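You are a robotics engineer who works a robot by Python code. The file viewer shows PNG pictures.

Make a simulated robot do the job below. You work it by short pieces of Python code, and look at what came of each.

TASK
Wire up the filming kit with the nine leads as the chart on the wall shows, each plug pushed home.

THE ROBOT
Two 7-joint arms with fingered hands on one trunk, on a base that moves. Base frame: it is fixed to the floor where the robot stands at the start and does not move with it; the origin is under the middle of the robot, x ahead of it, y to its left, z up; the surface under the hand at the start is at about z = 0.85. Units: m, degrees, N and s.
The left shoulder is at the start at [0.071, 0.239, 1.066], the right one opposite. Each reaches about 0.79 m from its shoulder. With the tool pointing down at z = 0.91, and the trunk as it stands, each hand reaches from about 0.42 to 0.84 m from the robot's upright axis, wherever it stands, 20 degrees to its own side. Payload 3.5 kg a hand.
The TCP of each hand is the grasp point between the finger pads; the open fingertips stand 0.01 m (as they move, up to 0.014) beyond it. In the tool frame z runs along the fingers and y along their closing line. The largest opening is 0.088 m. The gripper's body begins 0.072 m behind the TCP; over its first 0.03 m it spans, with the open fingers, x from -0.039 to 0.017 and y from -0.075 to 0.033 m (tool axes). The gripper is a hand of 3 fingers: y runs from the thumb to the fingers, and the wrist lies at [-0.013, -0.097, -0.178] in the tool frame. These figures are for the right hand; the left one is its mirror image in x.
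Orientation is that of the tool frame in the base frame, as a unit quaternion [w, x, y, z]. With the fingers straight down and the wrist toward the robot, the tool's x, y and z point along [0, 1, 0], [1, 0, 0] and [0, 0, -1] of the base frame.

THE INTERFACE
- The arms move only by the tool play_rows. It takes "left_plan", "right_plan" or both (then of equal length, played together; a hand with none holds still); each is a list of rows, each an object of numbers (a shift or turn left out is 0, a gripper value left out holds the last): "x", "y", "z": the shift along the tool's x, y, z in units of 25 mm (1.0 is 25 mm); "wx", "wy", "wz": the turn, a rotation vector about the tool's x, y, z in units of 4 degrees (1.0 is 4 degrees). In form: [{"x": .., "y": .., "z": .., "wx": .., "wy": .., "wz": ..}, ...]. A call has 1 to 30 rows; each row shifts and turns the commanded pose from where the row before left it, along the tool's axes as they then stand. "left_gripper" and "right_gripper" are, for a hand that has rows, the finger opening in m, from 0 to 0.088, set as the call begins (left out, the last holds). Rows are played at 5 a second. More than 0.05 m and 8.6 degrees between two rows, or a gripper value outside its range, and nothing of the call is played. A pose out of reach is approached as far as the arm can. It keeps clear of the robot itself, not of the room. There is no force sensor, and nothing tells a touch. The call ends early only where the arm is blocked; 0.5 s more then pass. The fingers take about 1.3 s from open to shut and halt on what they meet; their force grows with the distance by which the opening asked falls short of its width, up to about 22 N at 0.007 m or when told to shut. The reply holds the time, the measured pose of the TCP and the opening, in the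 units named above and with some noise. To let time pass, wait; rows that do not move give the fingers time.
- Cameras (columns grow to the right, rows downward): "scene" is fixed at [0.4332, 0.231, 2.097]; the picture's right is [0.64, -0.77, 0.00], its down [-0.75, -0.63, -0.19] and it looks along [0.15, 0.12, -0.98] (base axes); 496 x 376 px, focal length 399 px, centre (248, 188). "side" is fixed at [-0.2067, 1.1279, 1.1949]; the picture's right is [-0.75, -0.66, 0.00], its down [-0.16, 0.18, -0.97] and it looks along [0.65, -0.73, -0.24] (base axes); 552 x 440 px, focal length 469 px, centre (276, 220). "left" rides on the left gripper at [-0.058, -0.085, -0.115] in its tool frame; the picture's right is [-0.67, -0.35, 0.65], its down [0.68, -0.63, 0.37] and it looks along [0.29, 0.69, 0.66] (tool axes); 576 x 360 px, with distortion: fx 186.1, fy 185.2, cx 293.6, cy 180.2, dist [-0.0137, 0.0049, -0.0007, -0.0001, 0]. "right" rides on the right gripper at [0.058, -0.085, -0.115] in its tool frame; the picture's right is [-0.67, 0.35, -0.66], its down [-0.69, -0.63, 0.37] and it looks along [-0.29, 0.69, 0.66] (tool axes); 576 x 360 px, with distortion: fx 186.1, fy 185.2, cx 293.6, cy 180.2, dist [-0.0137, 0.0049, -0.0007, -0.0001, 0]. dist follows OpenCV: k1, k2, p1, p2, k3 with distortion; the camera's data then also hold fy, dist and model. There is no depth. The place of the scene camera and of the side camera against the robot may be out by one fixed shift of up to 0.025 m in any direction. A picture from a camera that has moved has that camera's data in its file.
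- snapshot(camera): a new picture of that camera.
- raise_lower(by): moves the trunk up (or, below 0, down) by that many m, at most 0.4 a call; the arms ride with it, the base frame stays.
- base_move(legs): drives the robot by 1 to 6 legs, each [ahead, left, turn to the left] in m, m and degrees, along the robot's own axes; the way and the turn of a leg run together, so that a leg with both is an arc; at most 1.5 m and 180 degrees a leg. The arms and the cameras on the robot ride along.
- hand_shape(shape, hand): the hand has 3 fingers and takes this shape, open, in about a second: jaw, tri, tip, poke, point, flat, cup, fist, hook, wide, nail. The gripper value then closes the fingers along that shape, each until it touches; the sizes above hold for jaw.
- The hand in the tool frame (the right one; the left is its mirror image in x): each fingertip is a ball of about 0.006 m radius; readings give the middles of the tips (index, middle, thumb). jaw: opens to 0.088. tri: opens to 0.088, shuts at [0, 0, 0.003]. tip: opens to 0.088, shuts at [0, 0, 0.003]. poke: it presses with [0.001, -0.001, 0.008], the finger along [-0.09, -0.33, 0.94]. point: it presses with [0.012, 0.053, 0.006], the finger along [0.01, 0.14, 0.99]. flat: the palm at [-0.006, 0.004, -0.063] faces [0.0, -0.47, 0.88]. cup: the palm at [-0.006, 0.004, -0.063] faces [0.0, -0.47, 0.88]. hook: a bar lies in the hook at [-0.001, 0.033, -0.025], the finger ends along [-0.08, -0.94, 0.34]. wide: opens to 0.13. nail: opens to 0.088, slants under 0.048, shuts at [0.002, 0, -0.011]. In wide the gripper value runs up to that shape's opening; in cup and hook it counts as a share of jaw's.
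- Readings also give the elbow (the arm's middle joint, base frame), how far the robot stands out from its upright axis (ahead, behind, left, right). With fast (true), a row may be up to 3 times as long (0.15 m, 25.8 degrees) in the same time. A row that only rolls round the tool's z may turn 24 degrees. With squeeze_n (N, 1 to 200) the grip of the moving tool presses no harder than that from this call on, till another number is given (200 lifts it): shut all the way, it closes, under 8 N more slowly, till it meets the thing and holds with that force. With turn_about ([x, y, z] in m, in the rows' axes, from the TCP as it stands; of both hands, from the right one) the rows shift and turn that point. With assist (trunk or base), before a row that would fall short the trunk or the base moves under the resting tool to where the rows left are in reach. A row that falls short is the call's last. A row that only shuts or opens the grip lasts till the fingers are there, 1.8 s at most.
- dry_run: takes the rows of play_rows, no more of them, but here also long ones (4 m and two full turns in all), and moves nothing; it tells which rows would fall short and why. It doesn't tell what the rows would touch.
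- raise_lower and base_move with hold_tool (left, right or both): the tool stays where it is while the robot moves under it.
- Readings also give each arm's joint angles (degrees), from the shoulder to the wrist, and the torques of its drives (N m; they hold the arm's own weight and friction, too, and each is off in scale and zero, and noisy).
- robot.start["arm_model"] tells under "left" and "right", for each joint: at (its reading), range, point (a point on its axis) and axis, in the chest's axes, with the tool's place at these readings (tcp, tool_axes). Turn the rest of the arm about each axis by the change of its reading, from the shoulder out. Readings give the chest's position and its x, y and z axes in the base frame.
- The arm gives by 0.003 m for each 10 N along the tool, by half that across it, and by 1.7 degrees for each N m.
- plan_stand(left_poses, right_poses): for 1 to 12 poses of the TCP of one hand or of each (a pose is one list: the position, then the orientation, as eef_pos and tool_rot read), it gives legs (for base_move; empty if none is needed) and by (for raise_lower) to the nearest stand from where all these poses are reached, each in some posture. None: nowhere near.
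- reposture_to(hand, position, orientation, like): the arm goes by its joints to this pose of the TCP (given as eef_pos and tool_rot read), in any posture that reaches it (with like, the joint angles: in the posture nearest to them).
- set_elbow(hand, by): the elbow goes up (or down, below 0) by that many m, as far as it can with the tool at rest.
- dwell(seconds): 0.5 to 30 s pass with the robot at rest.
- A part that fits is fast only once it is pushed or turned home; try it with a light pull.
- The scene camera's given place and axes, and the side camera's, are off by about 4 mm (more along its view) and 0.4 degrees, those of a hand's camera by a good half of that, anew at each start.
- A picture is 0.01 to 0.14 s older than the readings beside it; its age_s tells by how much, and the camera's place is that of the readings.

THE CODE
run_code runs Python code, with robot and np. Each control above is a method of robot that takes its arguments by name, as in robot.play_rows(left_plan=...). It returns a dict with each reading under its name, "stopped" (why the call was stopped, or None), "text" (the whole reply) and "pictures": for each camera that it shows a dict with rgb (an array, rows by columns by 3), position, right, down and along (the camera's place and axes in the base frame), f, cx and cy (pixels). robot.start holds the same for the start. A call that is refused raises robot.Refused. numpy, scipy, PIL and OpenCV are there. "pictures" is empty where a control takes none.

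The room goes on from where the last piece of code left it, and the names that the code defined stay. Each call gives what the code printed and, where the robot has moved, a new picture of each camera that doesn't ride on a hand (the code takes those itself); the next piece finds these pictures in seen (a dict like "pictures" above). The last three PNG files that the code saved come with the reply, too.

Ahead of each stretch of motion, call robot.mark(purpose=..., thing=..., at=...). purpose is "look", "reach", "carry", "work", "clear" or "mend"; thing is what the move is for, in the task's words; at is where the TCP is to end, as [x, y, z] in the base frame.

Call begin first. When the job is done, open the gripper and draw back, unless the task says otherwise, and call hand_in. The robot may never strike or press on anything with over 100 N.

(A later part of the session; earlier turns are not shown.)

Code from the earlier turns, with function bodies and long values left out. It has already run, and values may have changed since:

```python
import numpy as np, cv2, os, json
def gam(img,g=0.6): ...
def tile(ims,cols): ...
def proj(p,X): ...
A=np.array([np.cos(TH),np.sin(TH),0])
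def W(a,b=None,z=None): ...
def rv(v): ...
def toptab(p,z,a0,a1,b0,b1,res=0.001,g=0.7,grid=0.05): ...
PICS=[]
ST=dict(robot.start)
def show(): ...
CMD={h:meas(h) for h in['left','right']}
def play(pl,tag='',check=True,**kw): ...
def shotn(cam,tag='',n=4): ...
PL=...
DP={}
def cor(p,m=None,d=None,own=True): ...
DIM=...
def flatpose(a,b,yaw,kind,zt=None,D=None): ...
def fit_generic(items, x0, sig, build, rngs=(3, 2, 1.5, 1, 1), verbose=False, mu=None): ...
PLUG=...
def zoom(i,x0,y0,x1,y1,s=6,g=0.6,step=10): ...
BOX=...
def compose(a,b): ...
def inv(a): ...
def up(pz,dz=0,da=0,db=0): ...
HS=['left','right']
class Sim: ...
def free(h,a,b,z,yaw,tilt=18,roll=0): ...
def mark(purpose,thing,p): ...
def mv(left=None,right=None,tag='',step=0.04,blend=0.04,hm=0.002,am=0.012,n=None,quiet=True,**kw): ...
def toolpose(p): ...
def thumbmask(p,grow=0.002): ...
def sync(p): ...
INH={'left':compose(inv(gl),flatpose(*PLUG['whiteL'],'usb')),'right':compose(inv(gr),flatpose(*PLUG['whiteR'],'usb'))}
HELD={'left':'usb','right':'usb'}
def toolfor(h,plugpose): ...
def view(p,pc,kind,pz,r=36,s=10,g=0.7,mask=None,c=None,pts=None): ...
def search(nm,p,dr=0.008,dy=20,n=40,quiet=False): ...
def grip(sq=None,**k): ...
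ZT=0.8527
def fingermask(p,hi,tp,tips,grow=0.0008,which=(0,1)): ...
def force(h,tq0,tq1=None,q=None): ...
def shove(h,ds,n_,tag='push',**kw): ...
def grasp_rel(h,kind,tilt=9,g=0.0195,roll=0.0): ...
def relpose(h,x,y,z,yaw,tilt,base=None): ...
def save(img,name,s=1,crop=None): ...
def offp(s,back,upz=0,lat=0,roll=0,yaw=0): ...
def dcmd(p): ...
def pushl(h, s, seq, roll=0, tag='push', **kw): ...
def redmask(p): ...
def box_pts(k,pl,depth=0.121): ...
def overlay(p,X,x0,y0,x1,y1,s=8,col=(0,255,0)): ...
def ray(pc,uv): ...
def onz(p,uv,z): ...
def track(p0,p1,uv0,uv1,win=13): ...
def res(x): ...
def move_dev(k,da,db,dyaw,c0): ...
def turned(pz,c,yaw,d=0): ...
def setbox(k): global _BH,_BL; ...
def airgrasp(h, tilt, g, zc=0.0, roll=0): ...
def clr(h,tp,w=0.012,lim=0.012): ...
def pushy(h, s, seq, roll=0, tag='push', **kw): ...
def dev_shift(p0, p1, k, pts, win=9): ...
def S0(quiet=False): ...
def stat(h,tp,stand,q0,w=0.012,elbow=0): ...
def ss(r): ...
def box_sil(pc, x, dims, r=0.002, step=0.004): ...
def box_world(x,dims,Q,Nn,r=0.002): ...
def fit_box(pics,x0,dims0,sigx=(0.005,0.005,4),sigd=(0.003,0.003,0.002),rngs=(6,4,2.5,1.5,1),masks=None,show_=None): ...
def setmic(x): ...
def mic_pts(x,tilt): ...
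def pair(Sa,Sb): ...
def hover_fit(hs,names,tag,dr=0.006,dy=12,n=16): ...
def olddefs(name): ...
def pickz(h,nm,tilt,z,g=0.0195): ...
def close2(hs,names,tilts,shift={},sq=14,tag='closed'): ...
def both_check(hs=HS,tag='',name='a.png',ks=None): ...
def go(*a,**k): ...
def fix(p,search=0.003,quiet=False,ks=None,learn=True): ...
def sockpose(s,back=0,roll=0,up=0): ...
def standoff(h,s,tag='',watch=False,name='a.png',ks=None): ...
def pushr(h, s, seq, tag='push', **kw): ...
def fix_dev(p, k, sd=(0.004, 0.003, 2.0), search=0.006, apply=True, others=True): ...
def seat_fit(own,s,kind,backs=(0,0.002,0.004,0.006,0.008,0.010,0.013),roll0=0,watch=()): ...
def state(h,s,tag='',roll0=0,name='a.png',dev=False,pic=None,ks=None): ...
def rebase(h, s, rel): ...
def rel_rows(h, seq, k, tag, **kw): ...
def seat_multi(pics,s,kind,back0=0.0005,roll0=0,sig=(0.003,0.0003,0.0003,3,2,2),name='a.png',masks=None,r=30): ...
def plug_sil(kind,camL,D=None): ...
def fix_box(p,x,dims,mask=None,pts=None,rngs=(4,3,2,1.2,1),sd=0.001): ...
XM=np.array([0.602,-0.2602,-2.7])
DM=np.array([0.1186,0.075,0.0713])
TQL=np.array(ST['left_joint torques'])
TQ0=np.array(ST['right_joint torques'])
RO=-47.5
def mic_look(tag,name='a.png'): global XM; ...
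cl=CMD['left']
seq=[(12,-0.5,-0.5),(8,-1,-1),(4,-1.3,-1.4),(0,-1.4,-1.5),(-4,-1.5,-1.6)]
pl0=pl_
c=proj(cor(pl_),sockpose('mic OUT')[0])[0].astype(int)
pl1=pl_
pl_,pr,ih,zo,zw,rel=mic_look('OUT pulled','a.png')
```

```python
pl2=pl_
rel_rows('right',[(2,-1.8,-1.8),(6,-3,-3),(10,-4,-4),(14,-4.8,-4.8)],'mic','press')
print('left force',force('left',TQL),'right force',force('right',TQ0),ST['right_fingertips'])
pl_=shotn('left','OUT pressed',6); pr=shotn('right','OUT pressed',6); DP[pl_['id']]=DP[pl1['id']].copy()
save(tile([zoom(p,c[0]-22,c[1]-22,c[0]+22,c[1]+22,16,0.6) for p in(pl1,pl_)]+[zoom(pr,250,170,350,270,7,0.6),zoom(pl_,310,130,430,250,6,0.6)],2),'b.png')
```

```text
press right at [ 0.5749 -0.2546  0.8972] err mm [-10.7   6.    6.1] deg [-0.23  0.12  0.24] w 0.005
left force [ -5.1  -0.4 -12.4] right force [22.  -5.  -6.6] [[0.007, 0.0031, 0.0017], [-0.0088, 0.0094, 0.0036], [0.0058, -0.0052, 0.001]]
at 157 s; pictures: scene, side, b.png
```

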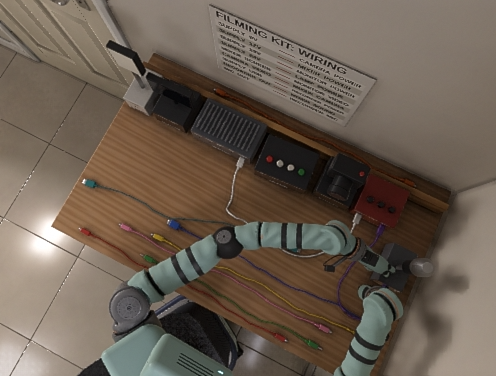

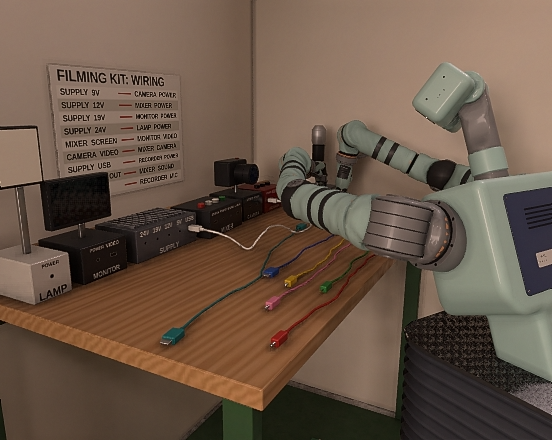

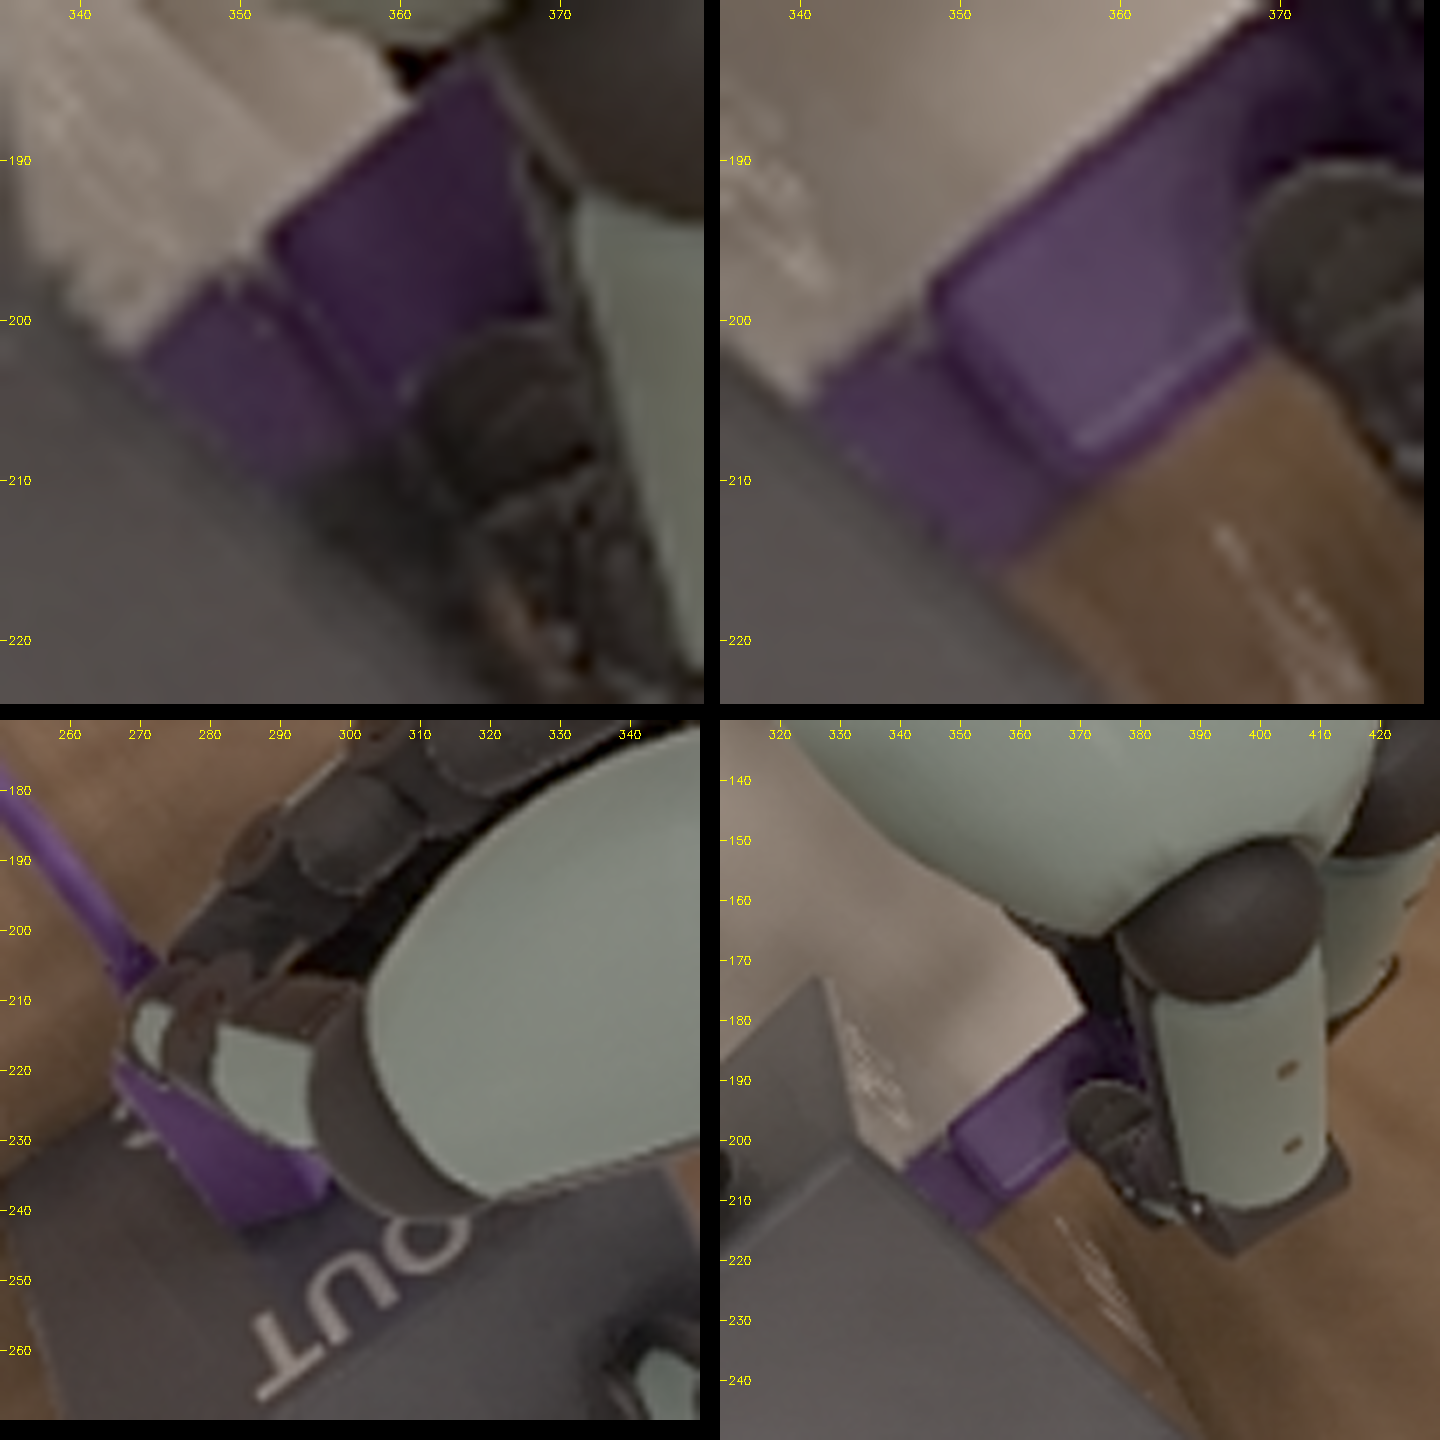

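```python
pl3=pl_
def front_gap(p,pr_,roll0,name=None):
    m=fingermask(p,'right',toolpose(pr_),pr_['st']['right_fingertips']); fix_box(p,XM,DM,mask=m,sd=0.004,rngs=(6,4,3,2,1.2,1))
    g=p['rgb']; dark=cv2.dilate(((np.abs(g[...,2]-g[...,1])<3)&(g.mean(2)<35)).astype(np.uint8),np.ones((3,3),np.uint8)); mm=np.ones((360,576),np.uint8); cc=proj(cor(p),sockpose('mic OUT',0.006)[0])[0]; cv2.circle(mm,(int(cc[0]),int(cc[1])),13,0,-1); mm|=dark
    return seat_multi([p],'mic OUT','big',0.001,roll0,sig=(0.003,0.0003,0.0003,8,0.7,0.7),name=name,masks=[mm])
DP[pr['id']]=DP[123].copy()
front_gap(pl0,PICS[121],-47,'a.png'); front_gap(pl1,PICS[123],-47); front_gap(pl3,pr,-35,'b.png')
```

```text
boxfix 120 n 151 med 0.10 [ 1.   1.  -0.8] [-0.  0. -0.] sd [0.3  0.26 0.29]
 in socket frame: face [-0.8 -0.   0. ] tip [29.2 -0.   0. ] mm, turn(roll,pitch,yaw) [-44.8   0.    0.1]
  med 0.10 n 24 sd 0.27
 boxfix 122 n 141 med 0.10 [ 1.   1.1 -0.7] [-0.    0.01 -0.  ] sd [0.33 0.27 0.3 ]
 in socket frame: face [-1.  -0.1  0.2] tip [29.  -0.   0.1] mm, turn(roll,pitch,yaw) [-46.1   0.2   0.3]
  med 0.08 n 21 sd 0.26
 boxfix 126 n 154 med 0.14 [-3.2  1.8  0.7] [ 0.02 -0.07 -0.06] sd [0.38 0.29 0.31]
 in socket frame: face [-1.6 -0.2  0.3] tip [28.4 -0.1  0.1] mm, turn(roll,pitch,yaw) [-57.4   0.2   0.3]
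  med 0.08 n 31 sd 0.23
at 157 s; pictures: a.png, b.png
```

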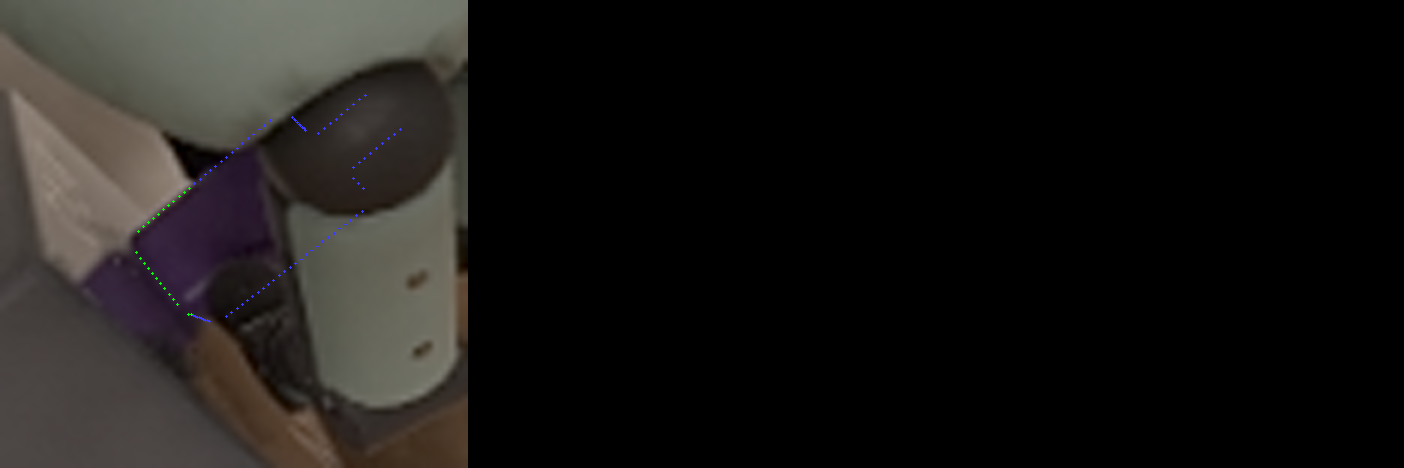

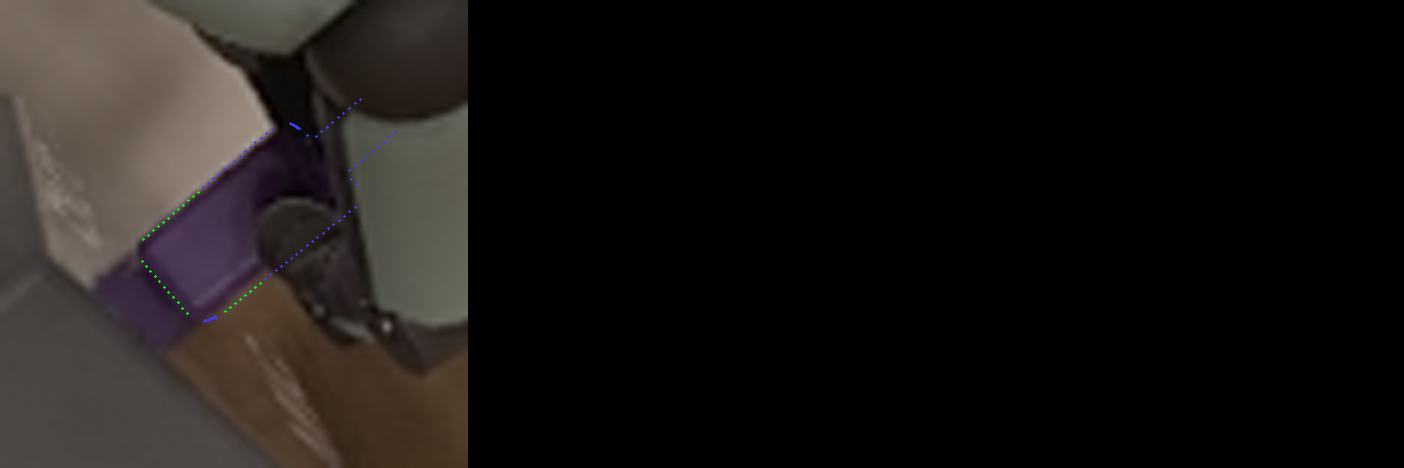

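```python
rel_rows('right',[(-5,2.4,2.4),(-10,4.8,5)],'mic','ease'); print(force('right',TQ0))
mark('clear','purple lead: let go at MIC OUT',CMD['right'][0]+W(-0.03,0.04,0.05))
grip(sq=14,right=0.026); HELD['right']=None
pl_=shotn('left','OUT released',6); pr=shotn('right','OUT released',6); DP[pl_['id']]=DP[pl1['id']].copy(); DP[pr['id']]=DP[117].copy()
x_=fit_box([pl_],XM,DM,sigd=(1e-4,1e-4,1e-4),masks=[fingermask(pl_,'right',toolpose(pr),pr['st']['right_fingertips'])])
save(tile([zoom(pl_,c[0]-22,c[1]-22,c[0]+22,c[1]+22,16,0.6),zoom(pr,250,170,350,270,7,0.6)],2),'a.png')
for i in(113,):
    save(toptab(cor(PICS[i]),ZT+0.003,0.52,0.66,-0.06,0.16,0.0002,grid=0.02),'b.png')
dcmd(pr)
```

```text
ease right at [ 0.5717 -0.254   0.8975] err mm [-4.1  1.3  1.4] deg [-0.28  0.    0.3 ] w 0.0043
[-0.3  2.3 -0.3]
right w 0.0275 [[0.0052, 0.0185, 0.0036], [-0.0095, 0.019, 0.0025], [-0.0003, -0.0188, 0.0019]]
 box [ 0.6052 -0.2629 -1.2032  0.1186  0.075   0.0712] sd [0.2  0.37 0.27 0.1  0.1  0.09] med 0.09 82
 tool minus cmd [-1.02  0.21 -0.14] [-0.15  0.    0.32]
at 160 s; pictures: scene, side, a.png, b.png
```

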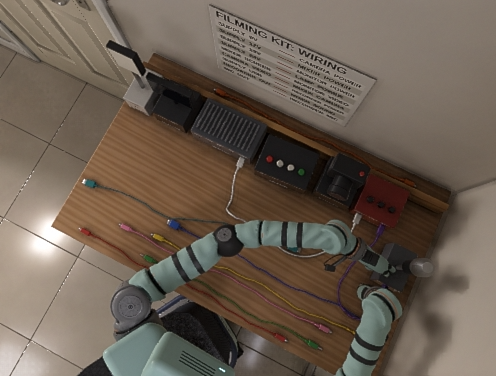

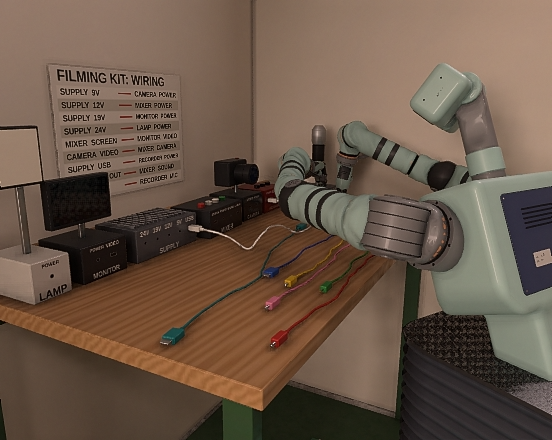

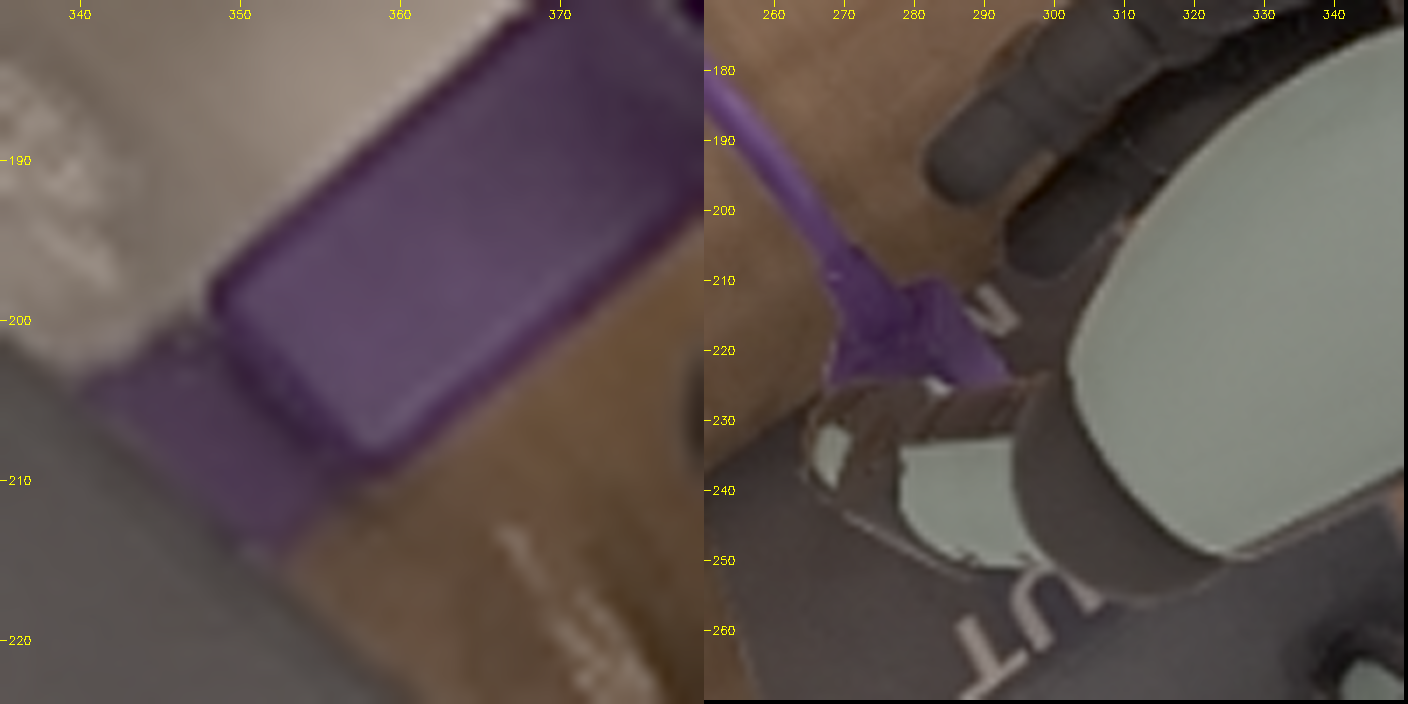

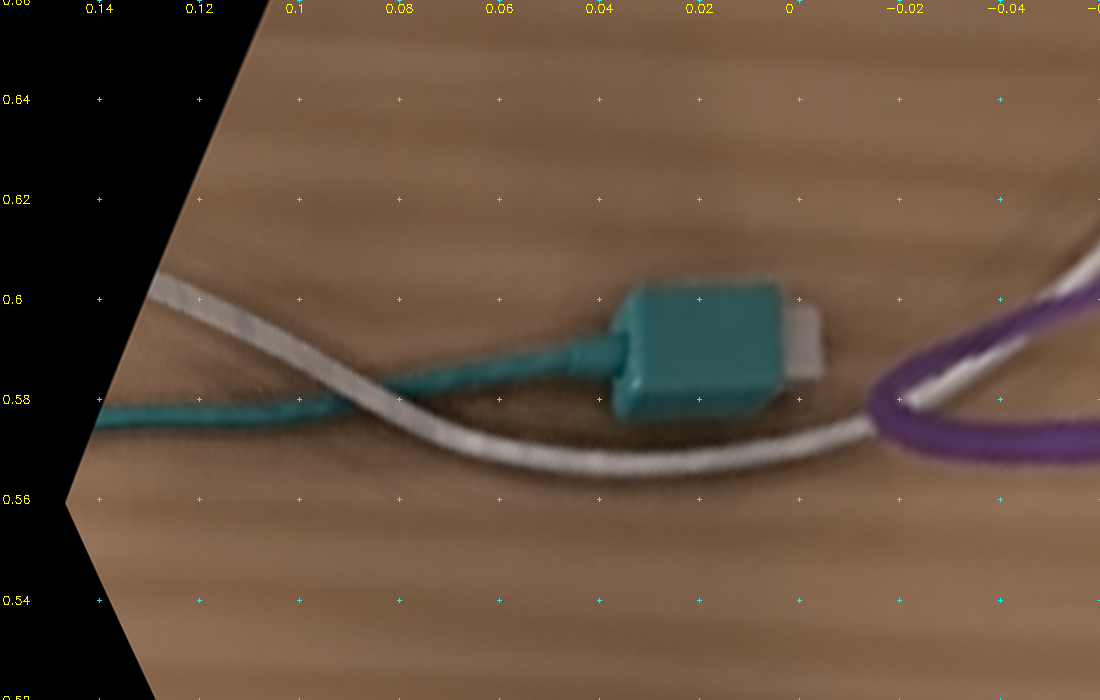

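```python
setmic(x_[:3]); XM=x_[:3].copy(); sync(pr)
def travel(h,base=None): return relpose(h,0.56,0.2,1.0,65,12,base) if h=='left' else relpose(h,0.56,-0.08,1.0,-70,14,base)
TS=(-0.035,0.36,0); TI=(0.056,0.36,0)
zr=CMD['right'][1][:,2]
wl=[up(CMD['left'],0.022,0,0.008),up(CMD['left'],0.05,-0.005,0.08),travel('left')]; wr=[(CMD['right'][0]-zr*0.03-A*0.008,CMD['right'][1]),free('right',0.50,-0.19,0.98,-40,18,-25),travel('right')]
s=S0(); s.w['left']=0.006; s.move(left=wl,right=wr,tag='clear'); s.go(*TS)
PUSHM=free('right',0.688,0.152,0.88,-90,3); print(clr('right',PUSHM,0.026,0.02))
pkL=pickz('left','tealL',9,0.861); pkR=pickz('right','tealR',9,0.861)
s.move(left=[up(pkL,0.07),up(pkL,0.014)],right=[up(PUSHM,0.05,-0.02),PUSHM],tag='to mixer',w=0.03); s.copy().move(right=[up(PUSHM,0,0.036)],tag='push')
s.move(right=[up(PUSHM,0.04,-0.02),up(pkR,0.05),up(pkR,0.012)],tag='to teal'); s.move(left=[pkL],right=[pkR],tag='down')
gL=grasp_rel('left','hdmi',9); gR=grasp_rel('right','hdmi',9)
s.move(left=[up(pkL,0.05,0,-0.01),relpose('left',0.58,0.2,0.94,15,9,TS)],right=[up(pkR,0.05,0,0.01),relpose('right',0.59,-0.17,0.94,-15,9,TS)],tag='lift',w=0.016); s.go(*TI)
s.move(left=[compose(offp('mon VIDEO',0.015),gL)],right=[compose(offp('mix SCREEN',-0.003),gR)],tag='standoff'); s.move(left=[compose(offp('mon VIDEO',-0.003),gL)],tag='ins')
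```

```text
clear | arms apart 47
   l lim 31(j4) q4 42 sv 0.042 hand -7 thb/mic arm 49 elbow/table q [137  85 -82 113 119 -91  59] el [0.49 0.48 1.12]
   r lim 34(j6) q4 58 sv 0.077 hand 25 mid/mic arm 19 elbow/rwall q [ 129   58  -66  107  118 -115   91] el [ 0.18 -0.27  1.11]
base[-0.035  0.36   0.    -0.079] | arms apart 147
   l lim 31(j4) q4 113 sv 0.114 hand 149 mid2/mix arm 78 shoulder/table q [137  85 -82 113 119 -91  59] el [0.26 0.82 1.12]
   r lim 37(j4) q4 107 sv 0.116 hand 160 idx3/table arm 41 elbow/rwall q [ 129   58  -66  107  118 -115   91] el [0.36 0.01 1.11]
[('idx', 'table', 18.5), ('mid', 'table', 19.3), ('thb', 'table', 18.1), ('idx2', 'mix', 19.3), ('mid2', 'mix', 19.3), ('idx3', 'mix', 8.0), ('mid3', 'mix', 8.0)]
to mixer | arms apart 163
   l lim 12(j4) q4 115 sv 0.094 hand 36 idx3/table arm 105 flange/table q [128 102 -94 132  98 -90  91] el [0.2  0.87 1.08]
   r lim 38(j4) q4 81 sv 0.100 hand 7 mid3/mix arm 81 elbow/table q [105  60 -62  81  93 -92  73] el [ 0.37 -0.02  1.01]
push | arms apart 333
   r lim 63(j1) q4 68 sv 0.086 hand -29 idx3/mix arm 66 flange/mix q [107  53 -62  68  91 -89  64] el [0.39 0.   1.01]
to teal | arms apart 333
   r lim 36(j4) q4 83 sv 0.098 hand 16 mid3/mix arm 90 elbow/table q [ 95  88 -59 108  96 -87  68] el [ 0.26 -0.13  1.03]
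down | arms apart 335
   l lim 11(j4) q4 133 sv 0.093 hand 22 idx3/table arm 91 flange/table q [126 102 -95 133  95 -88  92] el [0.2  0.87 1.08]
   r lim 35(j4) q4 109 sv 0.099 hand 22 idx3/table arm 91 flange/table q [ 93  88 -59 109  94 -86  68] el [ 0.26 -0.13  1.02]
lift | arms apart 279
   l lim 12(j4) q4 100 sv 0.094 hand 41 idx3/table arm 110 flange/table q [122  86 -81 100 145 -73 -18] el [0.27 0.83 1.08]
   r lim 31(j5) q4 98 sv 0.098 hand 39 idx3/table arm 85 elbow/table q [ 99  72 -46  98 133 -90   1] el [ 0.33 -0.08  1.01]
base[ 0.056  0.36   0.    -0.079] | arms apart 279
   l lim 19(j5) q4 100 sv 0.098 hand 101 idx3/table arm 94 shoulder/table q [122  86 -81 100 145 -73 -18] el [0.36 0.83 1.08]
   r lim 31(j5) q4 98 sv 0.100 hand 78 mid2/mix arm 75 ua3/table q [ 99  72 -46  98 133 -90   1] el [ 0.42 -0.08  1.01]
standoff | arms apart 226
   l lim 10(j5) q4 69 sv 0.075 hand 18 mid3/mon arm 45 wrist/lampp q [115  63 -79  69 154 -83 -41] el [0.45 0.75 1.05]
   r lim 25(j5) q4 68 sv 0.081 hand 2 mid2/mix arm 54 flange/mixbtn q [ 100   54  -47   68  139 -102  -27] el [ 0.47 -0.01  0.98]
ins | arms apart 226
   l lim 9(j5) q4 61 sv 0.068 hand -0 mid3/mon arm 27 wrist/lampp q [115  59 -79  61 155 -86 -43] el [0.46 0.73 1.05]
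at 160 s; pictures: none, as the robot has not moved
```

```python
mv(left=wl,right=wr,tag='clear',hm=-0.012,left_gripper=0.012)
mark('reach','mixer: set it back against the rail; teal lead: left plug',PUSHM[0])
go(*TS); show()
BP=both_check(tag='at TS')
```

```text
clear left at [0.5936 0.1283 1.0011] err mm [ 1.3 -1.1  1.1] deg [-0.02  0.02 -0.4 ] w 0.0126
  clear right at [ 0.45   -0.1128  1.0004] err mm [-4.   1.3  0.4] deg [-0.13  0.05  0.06] w 0.0275
legs [[-0.074, 0.114, 29.6]]
t 166.4 base [-0.031  0.356  0.2  ] trunk [-0.072, 0.382] chest [0.0543 0.3578 0.9747] bow 22.2 out [0.605, 0.256, 0.524, 0.415]
left [0.5248 0.5597 1.0005] w 0.0126 elbow [0.2678 0.8116 1.1188] q [136.8, 85.0, -82.7, 115.1, 117.3, -89.6, 60.5]
right [0.5218 0.2793 0.9998] w 0.0275 elbow [0.3595 0.003  1.1069] q [127.9, 58.4, -65.6, 109.0, 117.3, -115.3, 91.6]
 fix 130 left at TS {'mix': 1, 'sup': 27, 'mon': 10} med 0.08 max 0.70 [-1.2 -0.5 -0.2] [-0.06 -0.    0.06] sd 0.45
 tool minus cmd [-2.47  0.46 -0.67] [-0.03 -0.01  0.18]
 fix 131 right at TS {'cam': 18, 'sup': 22, 'mon': 19, 'rec': 8} med 0.14 max 0.45 [-2.2  0.3  1.3] [ 0.11 -0.04  0.08] sd 0.39
 tool minus cmd [-1.18  1.06  0.07] [ 0.03 -0.04  0.06]
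at 166 s; pictures: scene, side, a.png
```

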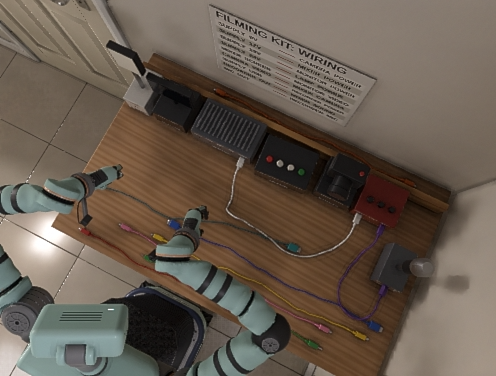

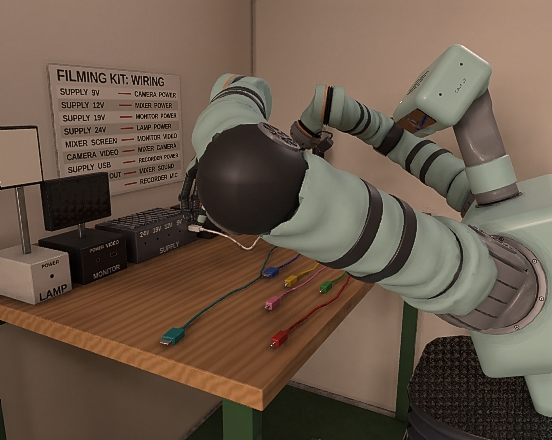

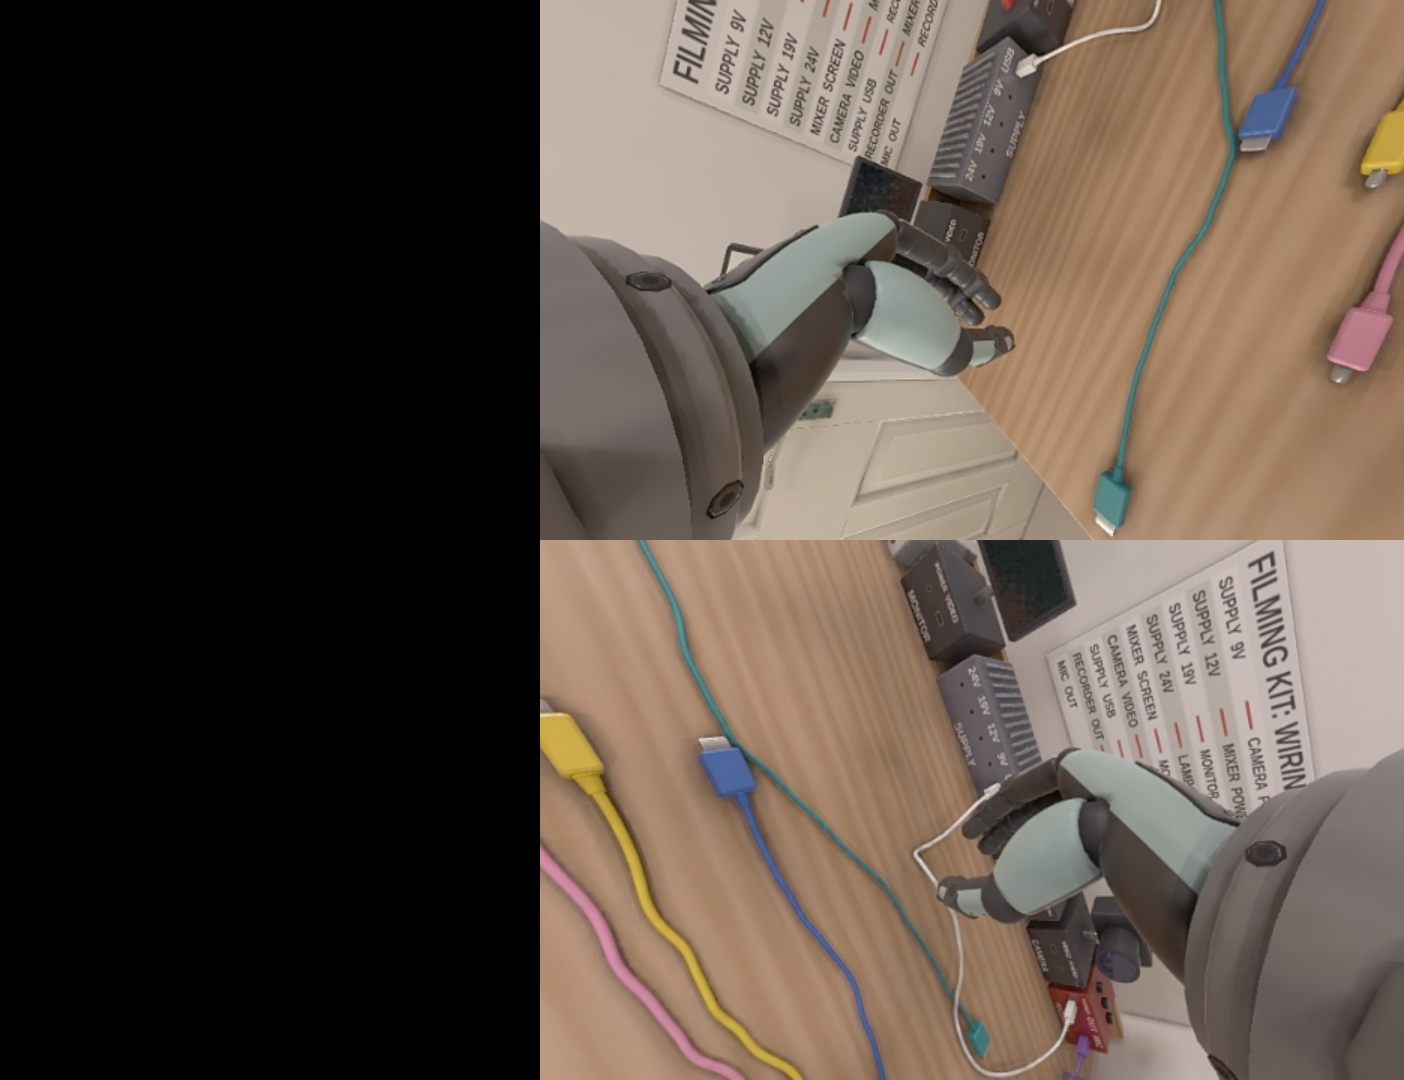

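```python
for h in HS: sync(BP[h])
search('tealL',BP['left'],0.005,8,10); pkL=pickz('left','tealL',9,0.861)
mv(left=[up(pkL,0.07),up(pkL,0.014)],right=[up(PUSHM,0.05,-0.02),PUSHM],tag='to mixer',left_gripper=0.034); TQ0=np.array(ST['right_joint torques'])
mark('work','mixer: set it back against the rail',PUSHM[0]+A*0.028)
shove('right',[0.007,0.014,0.021,0.028,0.034],A,'push mixer'); print(force('right',TQ0))
pr=shotn('right','mixer pushed',6); PLmix0=list(PL['mix']); PL['mix']=[0.7625,0.3,0.154]; fix_dev(pr,'mix',sd=(0.004,0.005,2),search=0.008); print(PL['mix'])
pl_=fix(shotn('left','teal hover',5),ks=['sup','mon','lamp']); dcmd(pl_); search('tealL',pl_,0.003,6,8)
save(tile([cv2.resize(gam(pr),None,fx=1.5,fy=1.5),view(pl_,cor(pl_),'hdmi',flatpose(*PLUG['tealL'],'hdmi'),45,6,mask=thumbmask(pl_,0.001))],2),'b.png')
```

```text
tealL search [ 0.4818  0.6868 96.2684] -> [ 0.4829  0.6876 97.2337] 0.411
tealL [ 0.4829  0.6876 97.2337] -> [ 0.4825  0.6884 97.8853] med 0.23 114
  to mixer left at [0.4891 0.6674 0.8744] err mm [ 2.4 -1.4 -0.6] deg [ 0.    0.04 -0.24] w 0.0339
  to mixer right at [0.6898 0.1499 0.8803] err mm [ 1.8 -2.1  0.3] deg [0.17 0.26 0.03] w 0.0275
  push mixer right at [0.7177 0.1535 0.8804] err mm [-4.3  1.5  0.4] deg [-0.01 -0.61  0.21] w 0.0242
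[13.4 -4.4  3.3]
 dev mix n 9 24 slide a,b mm [0.6 4.6] yaw 0.03 sd [0.2 0.1] 0.23 med 0.09 cam [-1.2 -0.9  0.7]
[np.float64(0.7630744319156779), np.float64(0.32758549161241335), np.float64(0.15863018862433945)]
 fix 133 left teal hover {'mon': 3, 'lamp': 7} med 0.18 max 0.36 [ 1.7 -0.7 -0.1] [ 0.07 -0.01 -0.03] sd 0.42
 tool minus cmd [1.77 1.11 0.04] [ 0.06  0.1  -0.39]
tealL search [ 0.4825  0.6884 97.8853] -> [ 0.4851  0.69   97.5275] 0.387
tealL [ 0.4851  0.69   97.5275] -> [ 0.4851  0.6902 97.4926] med 0.29 63
at 170 s; pictures: scene, side, b.png
```

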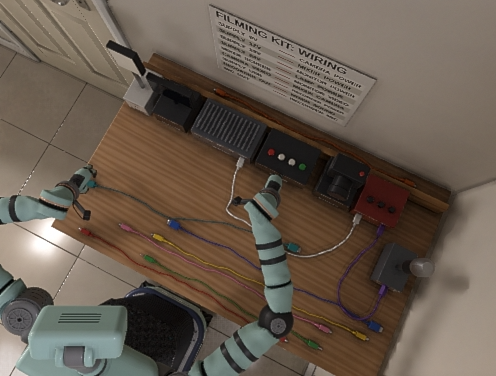

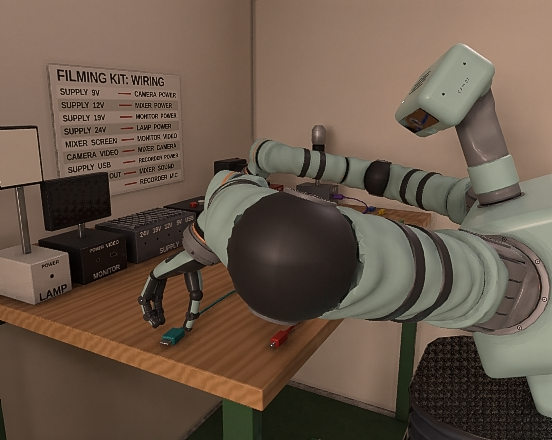

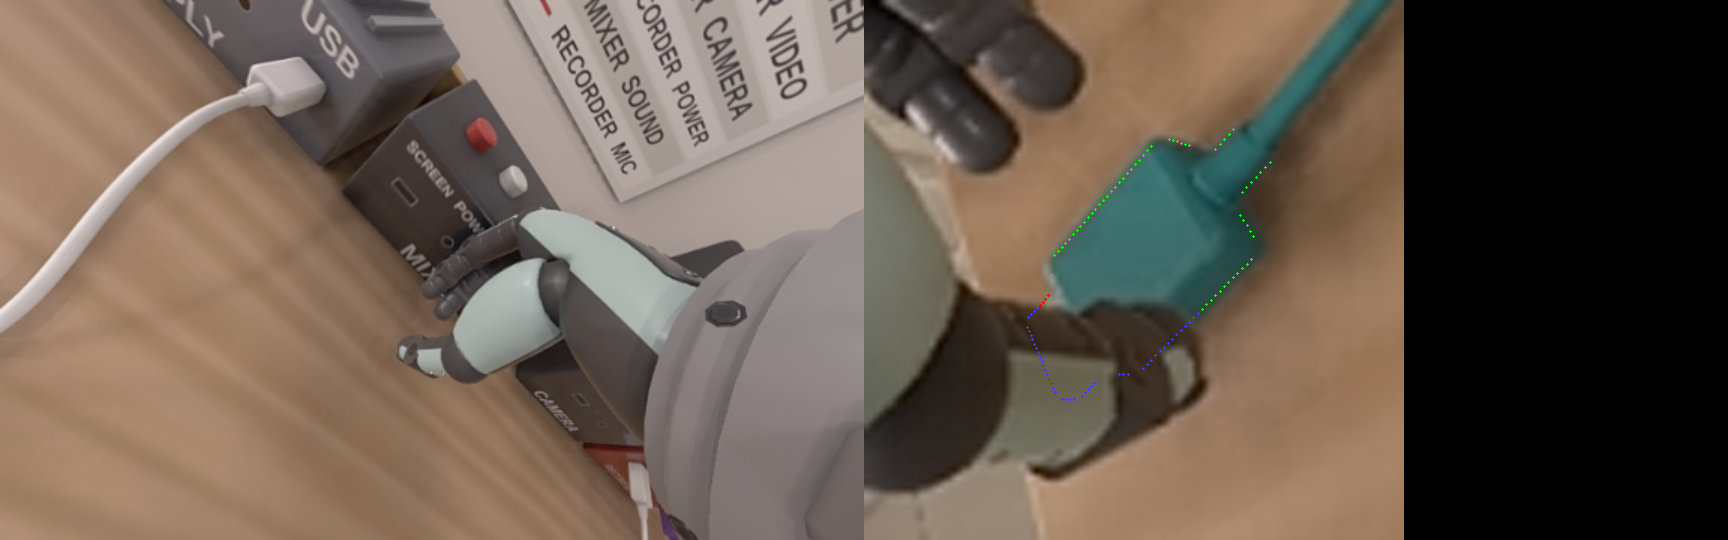

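```python
setbox('mix'); BOX['mixbtn']=([0.788,0.09,0.8542],[0.83,0.218,0.938]); setbox('mix')
for p in PICS[:132]: p.setdefault('stale',set()).add('mix')
def fit_dims(kind,obs,keys=('L','Wd','H'),name='a.png'):
    # obs: list of (picture, plug name); each gets its own pose
    n=len(obs); D0=DIM[kind]; x0=[]
    for p,nm in obs:
        keep=list(PLUG[nm]); search(nm,p,0.005,6,6); x0+=list(PLUG[nm]); PLUG[nm]=keep
    x0+=[D0[k] for k in keys]; sig=[0.004,0.004,4]*n+[0.002]*len(keys)
    def bld(x,i):
        D=dict(D0,**dict(zip(keys,x[3*n:]))); return (kind,*flatpose(*x[3*i:3*i+3],kind,D=D),D)
    items=[(p,cor(p),i,thumbmask(p,0.001)) for i,(p,nm) in enumerate(obs)]
    x,sd,med,nn=fit_generic(items,x0,sig,bld,(3,2,1.5,1,1)); print(kind,dict(zip(keys,np.round(x[3*n:]*1000,2))),'sd',np.round(sd[3*n:]*1000,2),'med',round(med,2),np.round(x[:3*n].reshape(-1,3),4).tolist())
    DIM[kind]=dict(D0,**dict(zip(keys,x[3*n:]))); DIM[kind+'0']=dict(DIM[kind],notip=1)
    save(tile([view(p,pc,kind,bld(x,i)[1:3],40,6,mask=m) for p,pc,i,m in items],3),name); return x[:3*n].reshape(-1,3)
import io,contextlib
def quietly(f,*a,**k):
    buf=io.StringIO()
    with contextlib.redirect_stdout(buf): r=f(*a,**k)
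    print(buf.getvalue().strip().split('\n')[-1]); return r
xs=quietly(fit_dims,'hdmi',[(PICS[133],'tealL'),(PICS[130],'blueL'),(PICS[131],'blueL'),(PICS[96],'blueL'),(PICS[100],'tealR'),(PICS[113],'tealR')],('L','Wd','H','tl','tw'))
PLUG['tealL']=list(xs[0]); PLUG['blueL']=list(xs[1:4].mean(0)); PLUG['tealR']=list(xs[4:].mean(0))
xs=quietly(fit_dims,'dc',[(PICS[130],'pinkL'),(PICS[130],'yellowL'),(PICS[131],'yellowL'),(PICS[115],'yellowR'),(PICS[115],'pinkR'),(PICS[101],'pinkR')],('L','Wd','H','tr'),'b.png')
PLUG['pinkL']=list(xs[0]); PLUG['yellowL']=list(xs[1:3].mean(0)); PLUG['pinkR']=list(xs[5])
```

```text
hdmi {'L': np.float64(29.23), 'Wd': np.float64(21.15), 'H': np.float64(9.41), 'tl': np.float64(9.2), 'tw': np.float64(13.71)} sd [0.17 0.07 0.22 0.16 0.1 ] med 0.15 [[0.4843, 0.6895, 99.1446], [0.4883, 0.3908, 89.5492], [0.4885, 0.3918, 89.254], [0.489, 0.391, 89.4732], [0.5893, 0.0066, -87.4952], [0.589, 0.0072, -87.0477]]
dc {'L': np.float64(28.66), 'Wd': np.float64(12.97), 'H': np.float64(12.05), 'tr': np.float64(2.69)} sd [0.27 0.07 0.65 0.04] med 0.15 [[0.4146, 0.521, 90.1056], [0.4325, 0.4182, 88.9717], [0.4321, 0.4191, 91.9354], [0.447, -0.2789, -88.8599], [0.4177, -0.1742, -89.7629], [0.4171, -0.1738, -90.0528]]
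at 170 s; pictures: a.png, b.png
```

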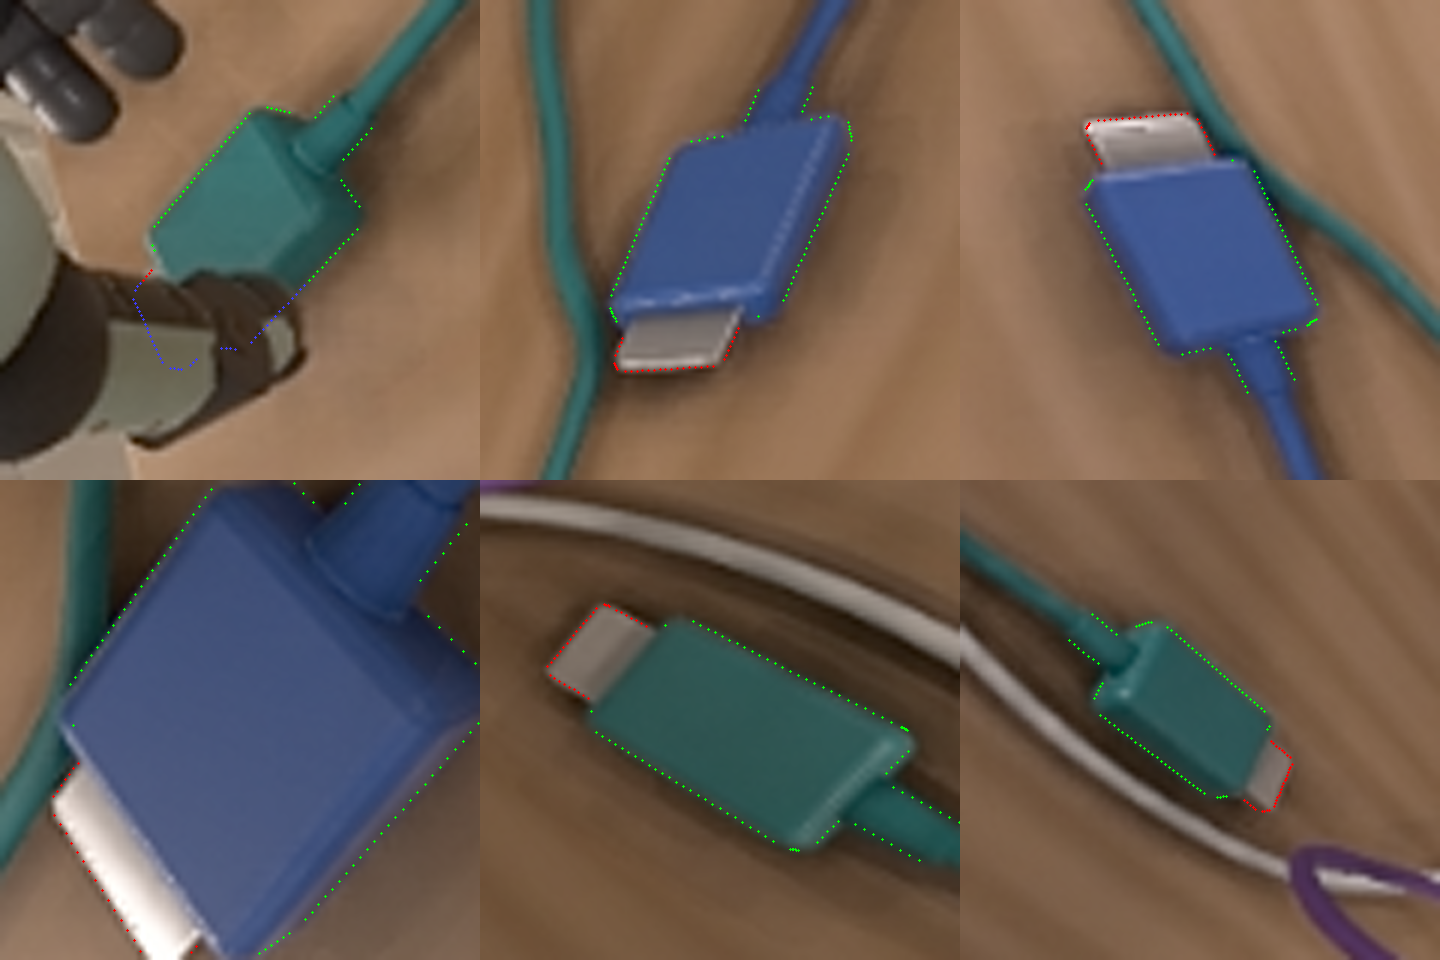

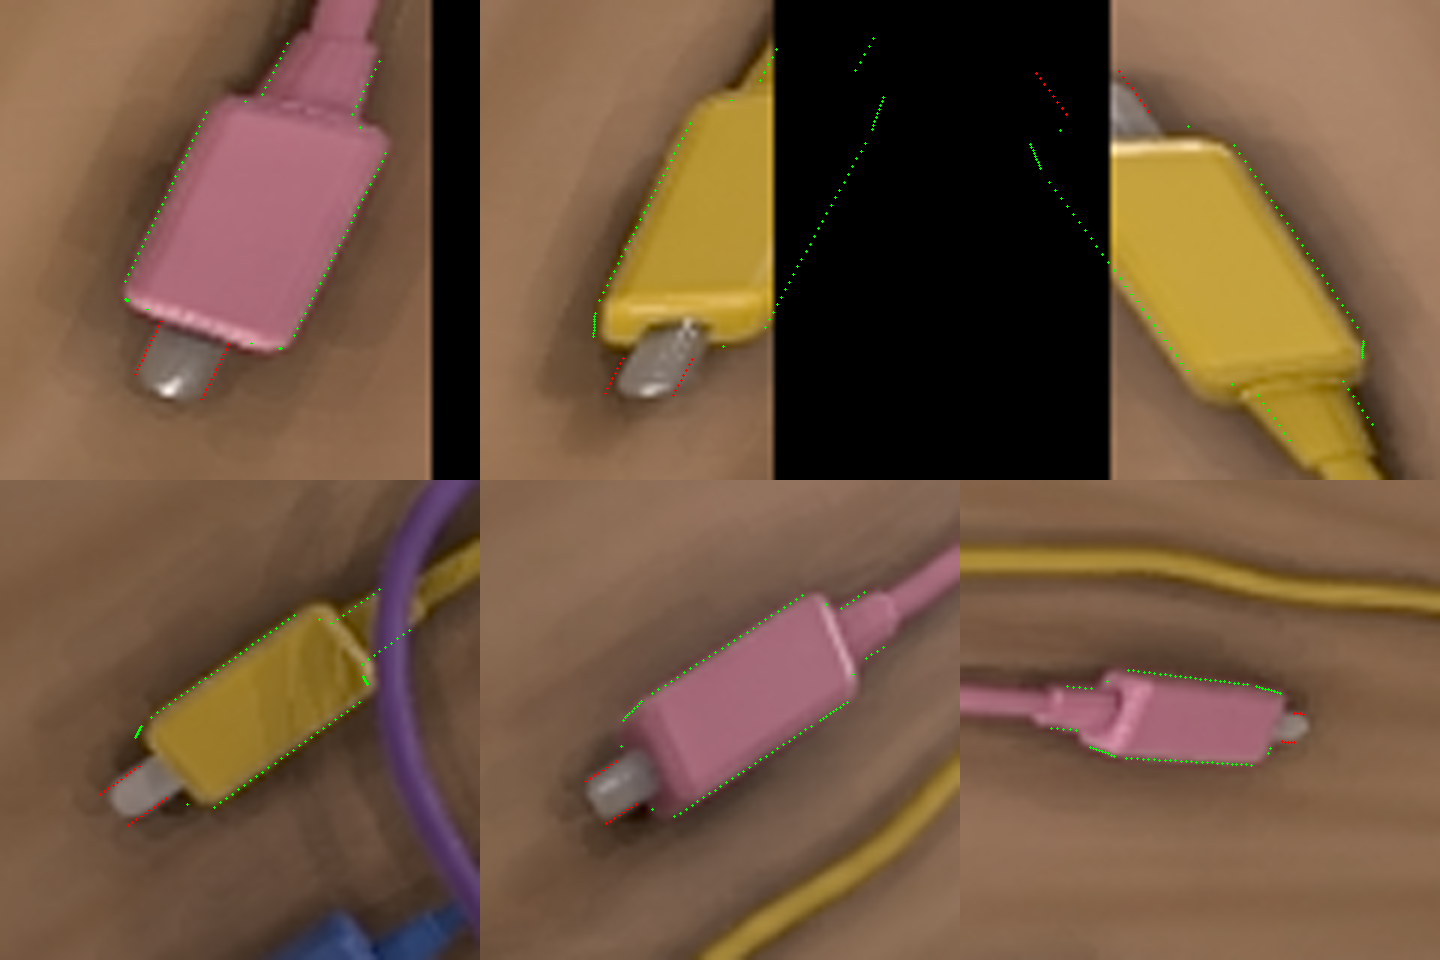

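```python
DIM['hdmi']['sr']=0.0027; DIM['hdmi0']['sr']=0.0027
sync(pl_); pkL=pickz('left','tealL',9,0.861); pkR=pickz('right','tealR',9,0.861)
mark('reach','teal lead: both plugs',pkR[0])
c0_=CMD['right']
mv(right=[up(c0_,0.004,-0.02),up(PUSHM,0.045,-0.03,-0.03),up(pkR,0.035,0.012,0.025),up(pkR,0.012,0.009,0.022)],tag='to teal',hm=-0.01,blend=0.02,right_gripper=0.028)
pr=fix(shotn('right','teal hover',6)); dcmd(pr)
xs=quietly(fit_dims,'hdmi',[(PICS[133],'tealL'),(pr,'tealR'),(PICS[130],'blueL'),(PICS[131],'blueL'),(PICS[96],'blueL'),(PICS[100],'tealR')],('L','Wd','H','tl','tw'))
PLUG['tealL']=list(xs[0]); PLUG['tealR']=list(xs[1])
save(np.hstack([toptab(cor(pr),ZT+0.0025,0.54,0.64,-0.02,0.12,0.0002,grid=0.01)[:500],cv2.resize(gam(pr),(800,500))]),'b.png')
```

```text
to teal right at [0.6001 0.0481 0.8709] err mm [ 1.4 -0.8 -2.1] deg [-0.    0.14 -0.2 ] w 0.0295
 fix 134 right teal hover {'mix': 17} med 0.08 max 0.15 [-0.7 -0.7  0.9] [-0.05 -0.05 -0.01] sd 0.31
 tool minus cmd [ 0.75 -1.09 -0.65] [-0.08  0.08 -0.35]
hdmi {'L': np.float64(29.37), 'Wd': np.float64(21.15), 'H': np.float64(9.5), 'tl': np.float64(8.99), 'tw': np.float64(13.66)} sd [0.17 0.07 0.24 0.16 0.11] med 0.15 [[0.4843, 0.6896, 98.8719], [0.5892, 0.0072, -88.2612], [0.4883, 0.391, 89.4713], [0.4885, 0.392, 89.1437], [0.489, 0.3912, 89.3942], [0.5893, 0.0064, -87.6057]]
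at 172 s; pictures: scene, side, a.png, b.png
```

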